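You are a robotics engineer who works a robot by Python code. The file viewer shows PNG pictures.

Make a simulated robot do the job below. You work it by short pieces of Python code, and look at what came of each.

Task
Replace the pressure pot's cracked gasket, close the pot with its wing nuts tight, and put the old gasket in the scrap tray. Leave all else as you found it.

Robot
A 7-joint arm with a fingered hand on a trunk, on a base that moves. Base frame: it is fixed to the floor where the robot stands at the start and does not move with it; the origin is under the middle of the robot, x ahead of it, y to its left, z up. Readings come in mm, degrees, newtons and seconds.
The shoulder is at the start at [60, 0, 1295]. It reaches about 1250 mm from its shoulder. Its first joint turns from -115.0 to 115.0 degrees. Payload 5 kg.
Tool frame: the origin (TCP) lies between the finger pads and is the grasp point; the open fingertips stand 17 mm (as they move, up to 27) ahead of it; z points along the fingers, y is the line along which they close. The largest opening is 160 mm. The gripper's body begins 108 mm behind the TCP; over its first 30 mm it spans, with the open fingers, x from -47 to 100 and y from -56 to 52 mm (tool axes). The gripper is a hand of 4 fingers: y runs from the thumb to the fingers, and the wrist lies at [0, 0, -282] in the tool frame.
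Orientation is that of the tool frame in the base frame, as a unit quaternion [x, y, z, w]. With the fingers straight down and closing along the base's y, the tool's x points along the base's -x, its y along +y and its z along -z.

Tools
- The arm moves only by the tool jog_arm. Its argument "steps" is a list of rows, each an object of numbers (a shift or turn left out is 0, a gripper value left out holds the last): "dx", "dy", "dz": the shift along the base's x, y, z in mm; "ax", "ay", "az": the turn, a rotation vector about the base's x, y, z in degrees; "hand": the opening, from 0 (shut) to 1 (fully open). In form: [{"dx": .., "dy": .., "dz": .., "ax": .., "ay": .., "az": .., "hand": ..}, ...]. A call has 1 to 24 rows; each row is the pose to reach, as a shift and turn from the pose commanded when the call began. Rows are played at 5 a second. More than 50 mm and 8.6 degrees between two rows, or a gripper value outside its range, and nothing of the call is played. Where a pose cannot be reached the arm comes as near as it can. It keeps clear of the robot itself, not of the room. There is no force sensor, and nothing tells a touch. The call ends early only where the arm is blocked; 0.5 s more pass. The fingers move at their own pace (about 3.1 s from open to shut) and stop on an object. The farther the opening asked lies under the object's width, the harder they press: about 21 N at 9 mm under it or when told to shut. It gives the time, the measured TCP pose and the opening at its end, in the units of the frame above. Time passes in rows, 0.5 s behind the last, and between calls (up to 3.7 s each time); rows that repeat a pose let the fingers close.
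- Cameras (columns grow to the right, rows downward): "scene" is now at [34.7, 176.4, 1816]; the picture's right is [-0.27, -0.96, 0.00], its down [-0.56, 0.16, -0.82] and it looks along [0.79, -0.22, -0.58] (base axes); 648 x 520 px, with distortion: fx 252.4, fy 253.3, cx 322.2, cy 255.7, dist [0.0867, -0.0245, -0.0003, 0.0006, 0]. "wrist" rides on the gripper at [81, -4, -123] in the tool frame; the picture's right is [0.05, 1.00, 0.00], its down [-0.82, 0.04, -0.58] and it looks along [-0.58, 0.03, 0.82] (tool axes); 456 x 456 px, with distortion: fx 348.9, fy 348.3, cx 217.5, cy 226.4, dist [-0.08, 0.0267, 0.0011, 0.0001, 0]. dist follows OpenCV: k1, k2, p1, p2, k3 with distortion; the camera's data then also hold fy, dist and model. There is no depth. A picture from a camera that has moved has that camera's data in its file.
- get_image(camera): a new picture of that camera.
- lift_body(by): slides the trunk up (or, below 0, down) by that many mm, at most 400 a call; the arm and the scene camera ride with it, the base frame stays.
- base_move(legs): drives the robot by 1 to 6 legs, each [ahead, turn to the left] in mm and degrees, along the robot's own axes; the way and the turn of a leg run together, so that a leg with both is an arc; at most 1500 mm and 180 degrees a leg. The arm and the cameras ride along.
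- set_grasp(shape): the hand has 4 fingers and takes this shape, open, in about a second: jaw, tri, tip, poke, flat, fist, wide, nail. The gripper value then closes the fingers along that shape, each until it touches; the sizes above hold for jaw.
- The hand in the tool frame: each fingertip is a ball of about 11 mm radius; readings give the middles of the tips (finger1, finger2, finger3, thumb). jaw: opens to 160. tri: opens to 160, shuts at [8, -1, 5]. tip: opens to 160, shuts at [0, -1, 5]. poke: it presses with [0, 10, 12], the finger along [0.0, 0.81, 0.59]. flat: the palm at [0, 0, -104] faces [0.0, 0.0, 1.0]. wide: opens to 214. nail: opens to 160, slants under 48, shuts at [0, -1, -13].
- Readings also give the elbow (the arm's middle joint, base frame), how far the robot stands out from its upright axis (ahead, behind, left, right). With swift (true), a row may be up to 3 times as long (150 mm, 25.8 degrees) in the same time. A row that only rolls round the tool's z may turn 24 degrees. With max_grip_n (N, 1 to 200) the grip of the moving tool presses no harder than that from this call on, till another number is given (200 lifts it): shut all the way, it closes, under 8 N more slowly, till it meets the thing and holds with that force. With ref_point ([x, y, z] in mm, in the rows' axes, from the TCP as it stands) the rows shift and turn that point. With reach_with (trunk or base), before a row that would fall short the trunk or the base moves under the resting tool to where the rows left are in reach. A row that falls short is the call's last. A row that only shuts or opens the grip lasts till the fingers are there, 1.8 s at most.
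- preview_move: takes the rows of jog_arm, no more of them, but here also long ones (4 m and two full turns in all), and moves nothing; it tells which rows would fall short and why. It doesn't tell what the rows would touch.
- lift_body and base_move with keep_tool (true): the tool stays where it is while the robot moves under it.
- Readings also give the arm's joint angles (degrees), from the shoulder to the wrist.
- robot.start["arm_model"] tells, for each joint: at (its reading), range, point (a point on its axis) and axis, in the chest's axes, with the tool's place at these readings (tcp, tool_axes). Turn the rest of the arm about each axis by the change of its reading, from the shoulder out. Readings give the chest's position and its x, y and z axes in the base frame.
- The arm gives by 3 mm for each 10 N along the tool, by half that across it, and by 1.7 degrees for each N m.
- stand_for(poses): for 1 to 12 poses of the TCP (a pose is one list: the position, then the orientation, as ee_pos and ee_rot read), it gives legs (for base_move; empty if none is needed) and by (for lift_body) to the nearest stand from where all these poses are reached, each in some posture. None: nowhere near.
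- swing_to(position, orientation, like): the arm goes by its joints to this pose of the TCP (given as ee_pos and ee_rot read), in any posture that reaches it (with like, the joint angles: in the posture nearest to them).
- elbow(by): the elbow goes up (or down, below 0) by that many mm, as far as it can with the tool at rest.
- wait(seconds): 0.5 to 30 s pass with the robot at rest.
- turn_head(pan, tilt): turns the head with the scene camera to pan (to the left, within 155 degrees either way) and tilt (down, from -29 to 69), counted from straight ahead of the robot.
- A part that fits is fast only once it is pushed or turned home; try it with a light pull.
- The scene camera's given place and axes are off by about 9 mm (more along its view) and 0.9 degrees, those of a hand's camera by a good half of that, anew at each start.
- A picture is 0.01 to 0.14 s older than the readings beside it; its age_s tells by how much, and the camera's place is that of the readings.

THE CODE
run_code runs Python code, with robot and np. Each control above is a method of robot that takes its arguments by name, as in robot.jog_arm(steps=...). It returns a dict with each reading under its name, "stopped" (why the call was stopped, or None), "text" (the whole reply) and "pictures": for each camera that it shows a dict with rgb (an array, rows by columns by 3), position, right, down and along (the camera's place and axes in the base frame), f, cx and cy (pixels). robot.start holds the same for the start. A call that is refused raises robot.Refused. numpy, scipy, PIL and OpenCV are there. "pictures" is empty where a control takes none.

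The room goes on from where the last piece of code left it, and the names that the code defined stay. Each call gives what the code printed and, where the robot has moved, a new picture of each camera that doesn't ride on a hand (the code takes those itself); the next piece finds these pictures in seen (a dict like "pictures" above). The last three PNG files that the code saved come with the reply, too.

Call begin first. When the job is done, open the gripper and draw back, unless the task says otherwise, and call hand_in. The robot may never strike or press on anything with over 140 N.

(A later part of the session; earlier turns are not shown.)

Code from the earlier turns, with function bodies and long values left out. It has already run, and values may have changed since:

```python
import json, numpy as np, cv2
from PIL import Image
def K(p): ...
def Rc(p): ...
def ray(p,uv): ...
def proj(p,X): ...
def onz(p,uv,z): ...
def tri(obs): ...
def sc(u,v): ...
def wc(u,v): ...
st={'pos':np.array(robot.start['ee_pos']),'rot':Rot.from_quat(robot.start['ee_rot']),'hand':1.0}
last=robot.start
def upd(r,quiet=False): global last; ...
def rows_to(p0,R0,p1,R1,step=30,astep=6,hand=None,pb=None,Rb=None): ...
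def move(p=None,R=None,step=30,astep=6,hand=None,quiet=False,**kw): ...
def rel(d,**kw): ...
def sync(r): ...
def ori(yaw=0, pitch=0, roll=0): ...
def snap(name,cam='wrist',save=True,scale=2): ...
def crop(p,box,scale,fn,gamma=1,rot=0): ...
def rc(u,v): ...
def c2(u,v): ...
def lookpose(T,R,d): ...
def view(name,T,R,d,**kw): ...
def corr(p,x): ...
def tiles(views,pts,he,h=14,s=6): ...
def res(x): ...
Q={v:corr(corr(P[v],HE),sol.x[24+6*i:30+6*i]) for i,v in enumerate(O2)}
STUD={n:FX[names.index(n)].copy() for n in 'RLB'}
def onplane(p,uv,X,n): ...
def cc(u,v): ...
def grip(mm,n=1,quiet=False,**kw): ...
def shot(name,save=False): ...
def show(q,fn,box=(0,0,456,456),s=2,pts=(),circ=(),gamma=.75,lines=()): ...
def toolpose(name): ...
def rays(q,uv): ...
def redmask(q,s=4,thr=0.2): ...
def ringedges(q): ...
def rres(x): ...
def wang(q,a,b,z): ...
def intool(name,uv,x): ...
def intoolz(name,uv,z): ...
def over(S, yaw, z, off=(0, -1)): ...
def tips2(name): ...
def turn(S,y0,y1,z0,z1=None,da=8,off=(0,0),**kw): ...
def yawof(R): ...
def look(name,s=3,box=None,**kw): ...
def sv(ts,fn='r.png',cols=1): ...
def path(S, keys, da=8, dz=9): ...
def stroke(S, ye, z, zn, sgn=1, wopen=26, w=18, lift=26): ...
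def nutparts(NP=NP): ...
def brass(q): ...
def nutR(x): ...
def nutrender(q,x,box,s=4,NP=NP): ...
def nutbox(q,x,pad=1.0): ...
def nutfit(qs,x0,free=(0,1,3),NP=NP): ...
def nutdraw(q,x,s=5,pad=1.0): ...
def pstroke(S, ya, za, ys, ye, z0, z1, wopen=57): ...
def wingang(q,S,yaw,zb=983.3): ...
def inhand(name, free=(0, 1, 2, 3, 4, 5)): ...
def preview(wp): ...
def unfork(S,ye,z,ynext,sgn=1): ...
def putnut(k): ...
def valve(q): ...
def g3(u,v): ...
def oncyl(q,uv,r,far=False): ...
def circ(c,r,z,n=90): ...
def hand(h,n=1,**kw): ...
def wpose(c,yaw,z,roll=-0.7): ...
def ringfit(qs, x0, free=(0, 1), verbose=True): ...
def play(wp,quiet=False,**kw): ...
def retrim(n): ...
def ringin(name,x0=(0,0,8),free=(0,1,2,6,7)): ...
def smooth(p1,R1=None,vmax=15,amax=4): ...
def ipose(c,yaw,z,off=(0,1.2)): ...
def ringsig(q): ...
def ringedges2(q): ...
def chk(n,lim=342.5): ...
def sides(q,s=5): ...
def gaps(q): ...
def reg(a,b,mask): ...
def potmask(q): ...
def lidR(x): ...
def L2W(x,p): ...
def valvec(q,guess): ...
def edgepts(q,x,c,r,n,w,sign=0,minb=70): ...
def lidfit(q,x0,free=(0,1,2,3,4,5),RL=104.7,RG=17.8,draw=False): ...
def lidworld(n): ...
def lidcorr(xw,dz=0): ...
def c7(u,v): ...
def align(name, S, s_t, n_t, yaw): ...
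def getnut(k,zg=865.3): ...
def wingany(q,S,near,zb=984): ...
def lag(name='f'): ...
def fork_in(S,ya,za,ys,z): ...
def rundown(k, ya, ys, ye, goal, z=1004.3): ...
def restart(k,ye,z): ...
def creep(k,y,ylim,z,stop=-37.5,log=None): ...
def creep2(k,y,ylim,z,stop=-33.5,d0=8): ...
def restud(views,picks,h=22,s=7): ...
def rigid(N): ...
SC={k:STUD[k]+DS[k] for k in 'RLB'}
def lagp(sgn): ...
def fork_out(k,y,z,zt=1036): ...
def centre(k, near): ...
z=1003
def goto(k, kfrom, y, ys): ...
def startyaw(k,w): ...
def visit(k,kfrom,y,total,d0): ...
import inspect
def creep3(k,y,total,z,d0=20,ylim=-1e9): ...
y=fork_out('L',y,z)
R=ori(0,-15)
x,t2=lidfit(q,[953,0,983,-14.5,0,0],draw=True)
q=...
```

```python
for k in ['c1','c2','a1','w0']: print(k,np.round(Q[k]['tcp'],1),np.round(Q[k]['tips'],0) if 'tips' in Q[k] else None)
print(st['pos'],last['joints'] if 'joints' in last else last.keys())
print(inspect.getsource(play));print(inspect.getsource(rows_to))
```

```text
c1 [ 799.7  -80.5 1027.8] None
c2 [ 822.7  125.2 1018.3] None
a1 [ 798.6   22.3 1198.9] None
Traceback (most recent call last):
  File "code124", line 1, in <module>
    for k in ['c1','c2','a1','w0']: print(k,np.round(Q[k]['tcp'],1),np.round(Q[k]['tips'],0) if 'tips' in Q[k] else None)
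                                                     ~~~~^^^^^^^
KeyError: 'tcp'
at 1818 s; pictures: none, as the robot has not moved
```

```python
move(st['pos']+[-60,0,50],quiet=True)
R1=Q['c1']['tr'];R2=Q['c2']['tr']
move([770,-80,1140],R1,quiet=True)
move(np.array(Q['c1']['tcp']),R1,step=15,quiet=True);shot('v3')
move([770,-80,1090],R1,step=15,quiet=True)
move([780,125,1090],R2,quiet=True)
move(np.array(Q['c2']['tcp']),R2,step=15,quiet=True);shot('v4')
move([770,125,1090],R2,step=15,quiet=True)
sv([show(Q['c1'],None,box=(160,130,400,300),s=3),show(Q['v3'],None,box=(160,130,400,300),s=3),show(Q['c2'],None,box=(40,120,280,290),s=3),show(Q['v4'],None,box=(40,120,280,290),s=3)],cols=2)
```

```text
!! err 136.5 7.2 None
time: 1826.6
ee_pos: [777.8, -11.5, 1089.2]
ee_rot: [0.083, 0.967, -0.021, 0.238]
gripper_width: 159.9
shape: jaw
fingertips: [[30.0, 90.4, 6.4], [0.3, 89.7, 5.8], [-30.3, 90.3, 5.8], [-0.2, -93.5, 4.5]]
joint angles: [17.5, 19.0, 21.5, 146.6, 45.8, -17.0, -126.6]
elbow: [485.0, -47.1, 1765.5]
out of reach, approached as far as the arm can: row 3 (row 3: joint 4 at its end (1 is at the shoulder); short by 20.0 mm and 1.0 degrees)
joints allow a turn about the tool's z of: [350.0, -180.0]
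trunk travel left (down, up): [-663.0, 327.0]
robot x, y, heading: [228.5, -3.8, -0.3]
stands out: [607.0, 310.0, 350.0, 350.0]
chest position: [229.0, -1.4, 1308.1]
chest axes: [[1.0, -0.0045, -0.0001], [0.0045, 1.0, 0.0005], [0.0001, -0.0005, 1.0]]
head pan, tilt: [-15.9, 35.3]
t 1826.6 pos [777.8, -11.5, 1089.2] rot [0.083, 0.967, -0.021, 0.238] w 159.9 stop None q [17.5, 19.0, 21.5, 146.6, 45.8, -17.0, -126.6]
Traceback (most recent call last):
  File "code125", line 6, in <module>
    move([780,125,1090],R2,quiet=True)
    ~~~~^^^^^^^^^^^^^^^^^^^^^^^^^^^^^^
  File "code3", line 39, in move
    return play(rows_to(st['pos'],st['rot'],p,R,step,astep,hand),quiet,**kw)
  File "code61", line 11, in play
    sync(r);raise RuntimeError('move fell short: '+r['text'])
            ^^^^^^^^^^^^^^^^^^^^^^^^^^^^^^^^^^^^^^^^^^^^^^^^^
RuntimeError: move fell short: time: 1826.6
ee_pos: [777.8, -11.5, 1089.2]
ee_rot: [0.083, 0.967, -0.021, 0.238]
gripper_width: 159.9
shape: jaw
fingertips: [[30.0, 90.4, 6.4], [0.3, 89.7, 5.8], [-30.3, 90.3, 5.8], [-0.2, -93.5, 4.5]]
joint angles: [17.5, 19.0, 21.5, 146.6, 45.8, -17.0, -126.6]
elbow: [485.0, -47.1, 1765.5]
out of reach, approached as far as the arm can: row 3 (row 3: joint 4 at its end (1 is at the shoulder); short by 20.0 mm and 1.0 degrees)
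joints allow a turn about the tool's z of: [350.0, -180.0]
trunk travel left (down, up): [-663.0, 327.0]
robot x, y, heading: [228.5, -3.8, -0.3]
stands out: [607.0, 310.0, 350.0, 350.0]
chest position: [229.0, -1.4, 1308.1]
chest axes: [[1.0, -0.0045, -0.0001], [0.0045, 1.0, 0.0005], [0.0001, -0.0005, 1.0]]
head pan, tilt: [-15.9, 35.3]
at 1827 s; pictures: scene
```

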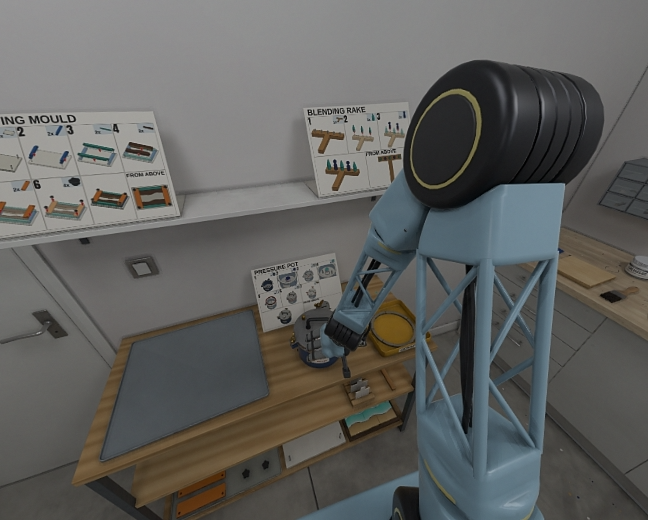

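```python
sv([show(Q['c1'],None,box=(160,130,400,300),s=3),show(Q['v3'],None,box=(160,130,400,300),s=3)],cols=2)
print(st['pos'],np.round(Q['v3']['tcp'],1))
for k,w in (('c1',-90),('v3',-290)):
    q=Q[k]
    S=STUD['R'] if k=='v3' else STUD['R']+[6,-3,0]
    x=wingany(q,S,w,983.3);print(k,x.round(2))
```

```text
[ 777.8  -11.5 1089.2] [ 800.8  -80.5 1027.3]
c1 [872.43 -90.14 983.3  -15.43   0.     0.  ]
v3 [ 867.9   -85.34  983.3  -284.56    0.      0.  ]
at 1827 s; pictures: r.png
```

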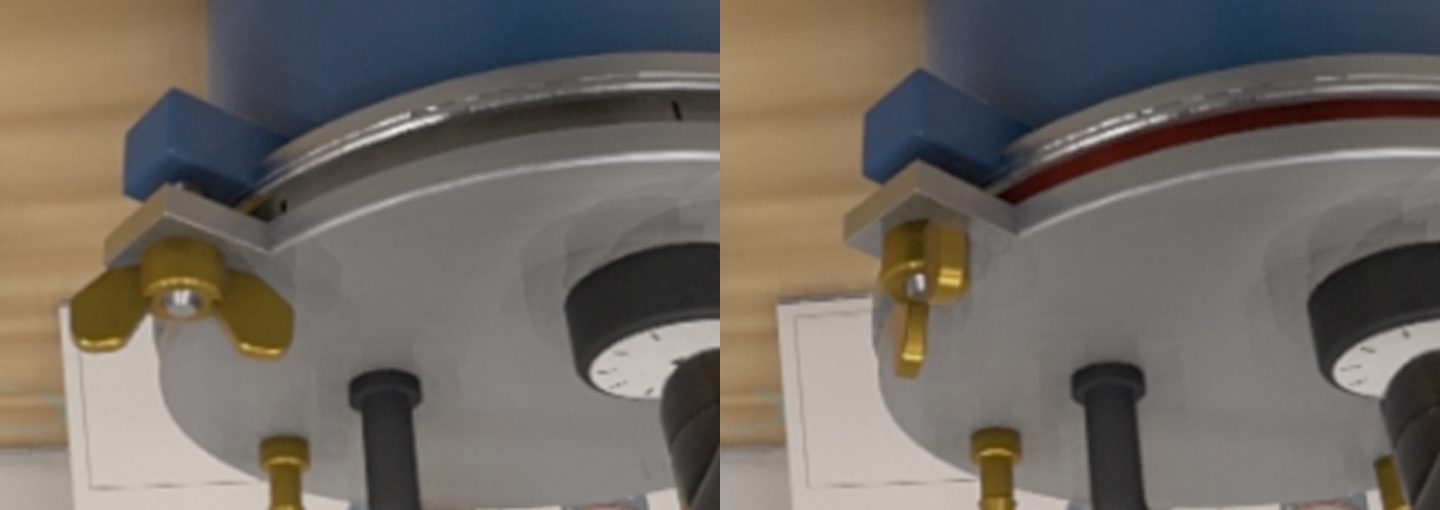

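```python
r=robot.base_move(legs=[[-130,0]]);sync(r);print(st['pos'],r['stopped'])
move([760,60,1120],R2,quiet=True)
move([780,125,1090],R2,quiet=True)
move(np.array(Q['c2']['tcp'])+[-4,0,2],R2,step=15,quiet=True);shot('v4')
move([770,125,1090],R2,step=15,quiet=True)
sv([show(Q['c2'],None,box=(40,120,280,290),s=3),show(Q['v4'],None,box=(40,120,280,290),s=3)],cols=2)
```

```text
t 1827.9 pos [650.5, -10.2, 1087.5] rot [0.082, 0.967, -0.021, 0.238] w 159.9 stop None q [17.8, 19.1, 21.7, 146.6, 45.5, -17.0, -126.4]
[ 650.5  -10.2 1087.5] None
at 1834 s; pictures: scene, r.png
```

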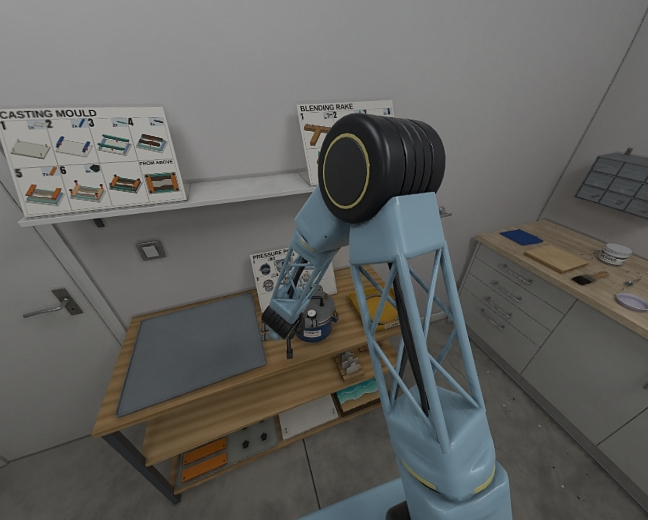

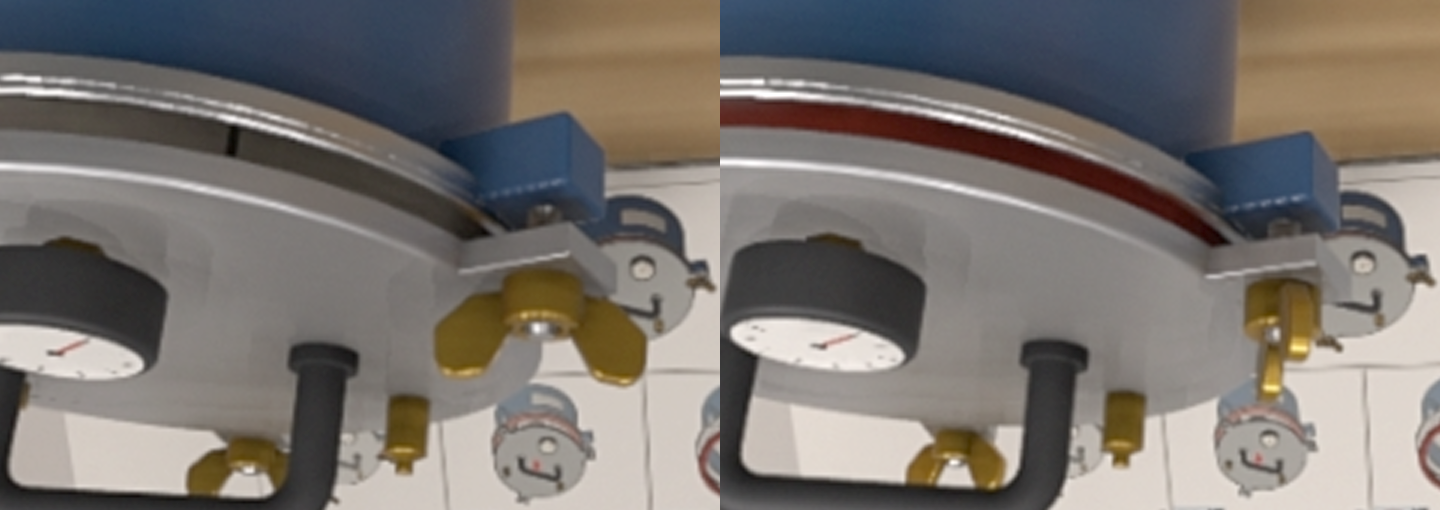

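```python
move([790,20,1200],ori(0,25),quiet=True);shot('v5')
R=ori(0,0);move([850,-300,1200],R,quiet=True);shot('v6')
move([700,-100,1230],ori(0,10),hand=1,quiet=True)
r=robot.wait(seconds=3);upd(r)
shot('v7')
sv([show(Q['a1'],None,s=1.5),show(Q['v5'],None,s=1.5),show(Q['v6'],None,s=1.5),show(Q['v7'],None,s=1.5)],cols=2)
s0=robot.start['pictures']['scene']['rgb']
Image.fromarray(s0).resize((972,780)).save('start.png')
```

```text
t 1847.0 pos [701.1, -101.6, 1232.7] rot [0.003, 0.996, -0.002, 0.088] w 159.9 stop None q [-26.2, 13.5, -41.9, 122.6, 18.1, 38.6, -117.4]
at 1847 s; pictures: scene, r.png, start.png
```

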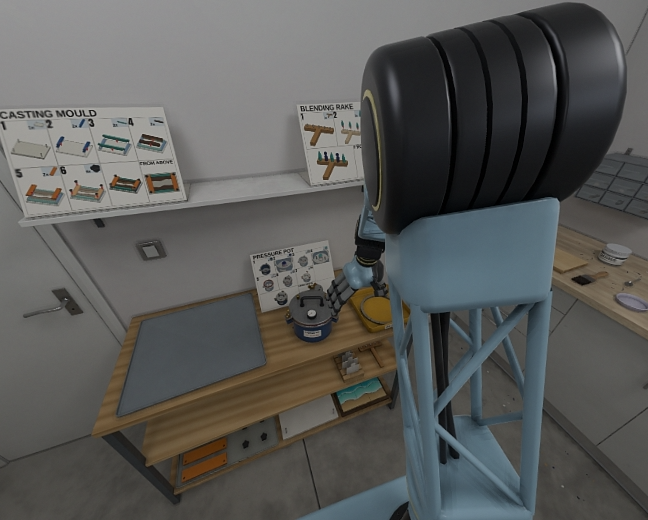

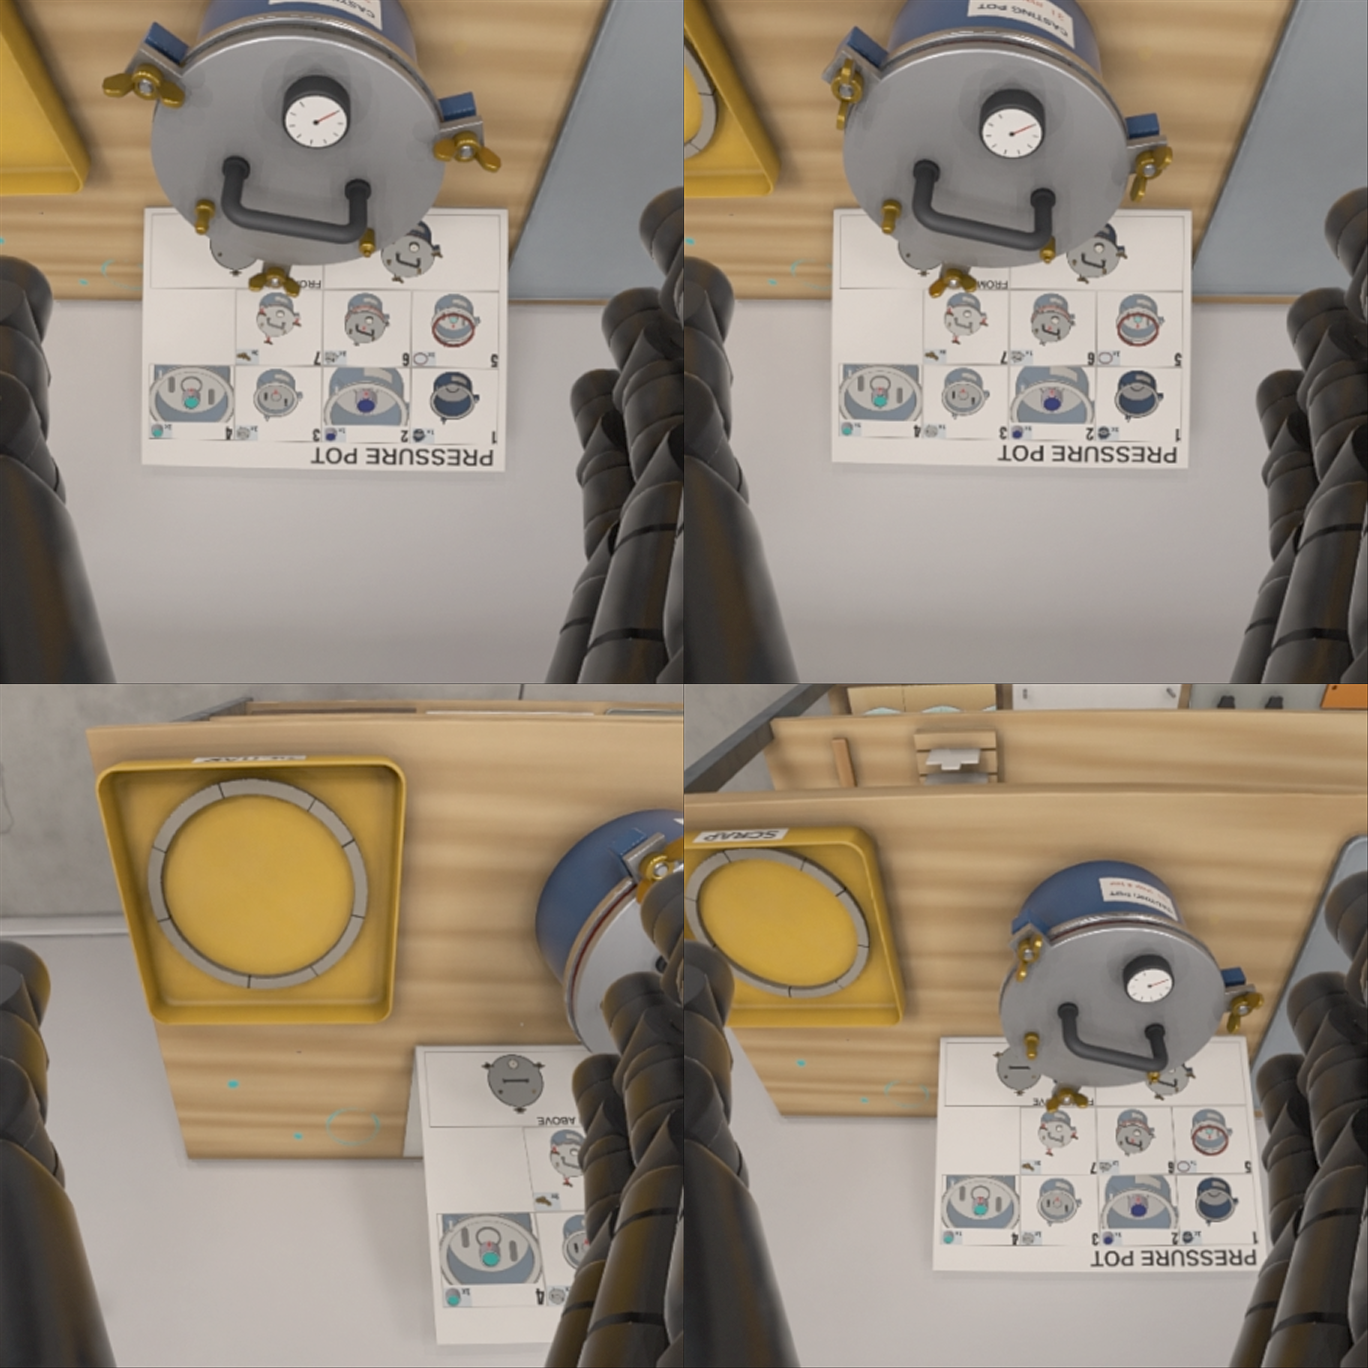

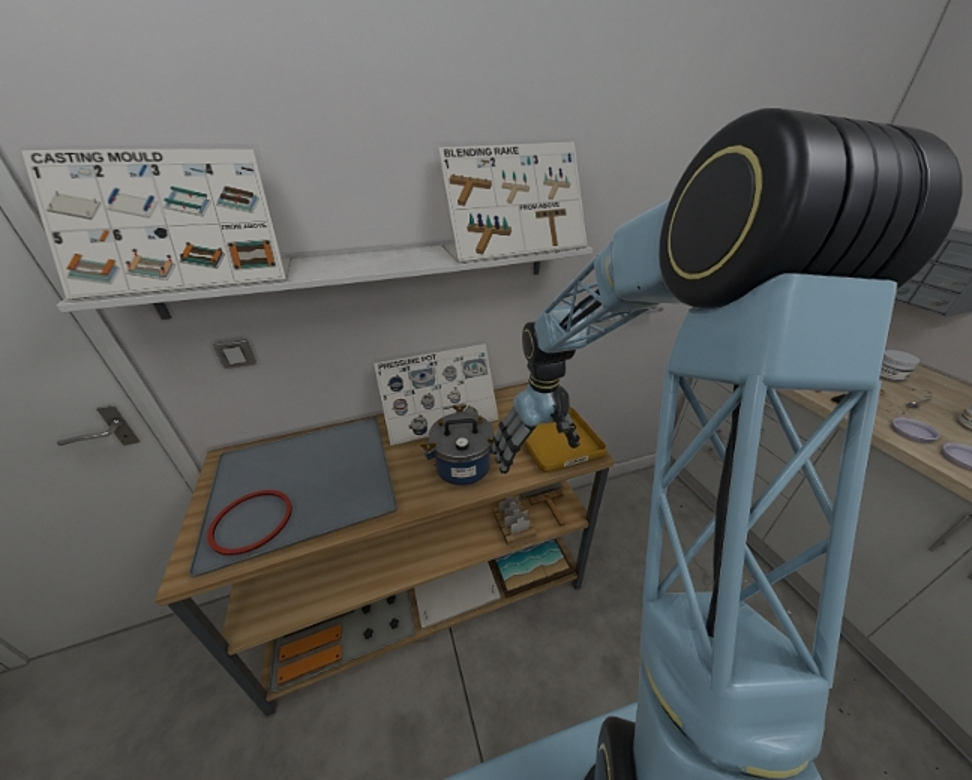

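Request:
hand_in()

```text
Handed in.
```

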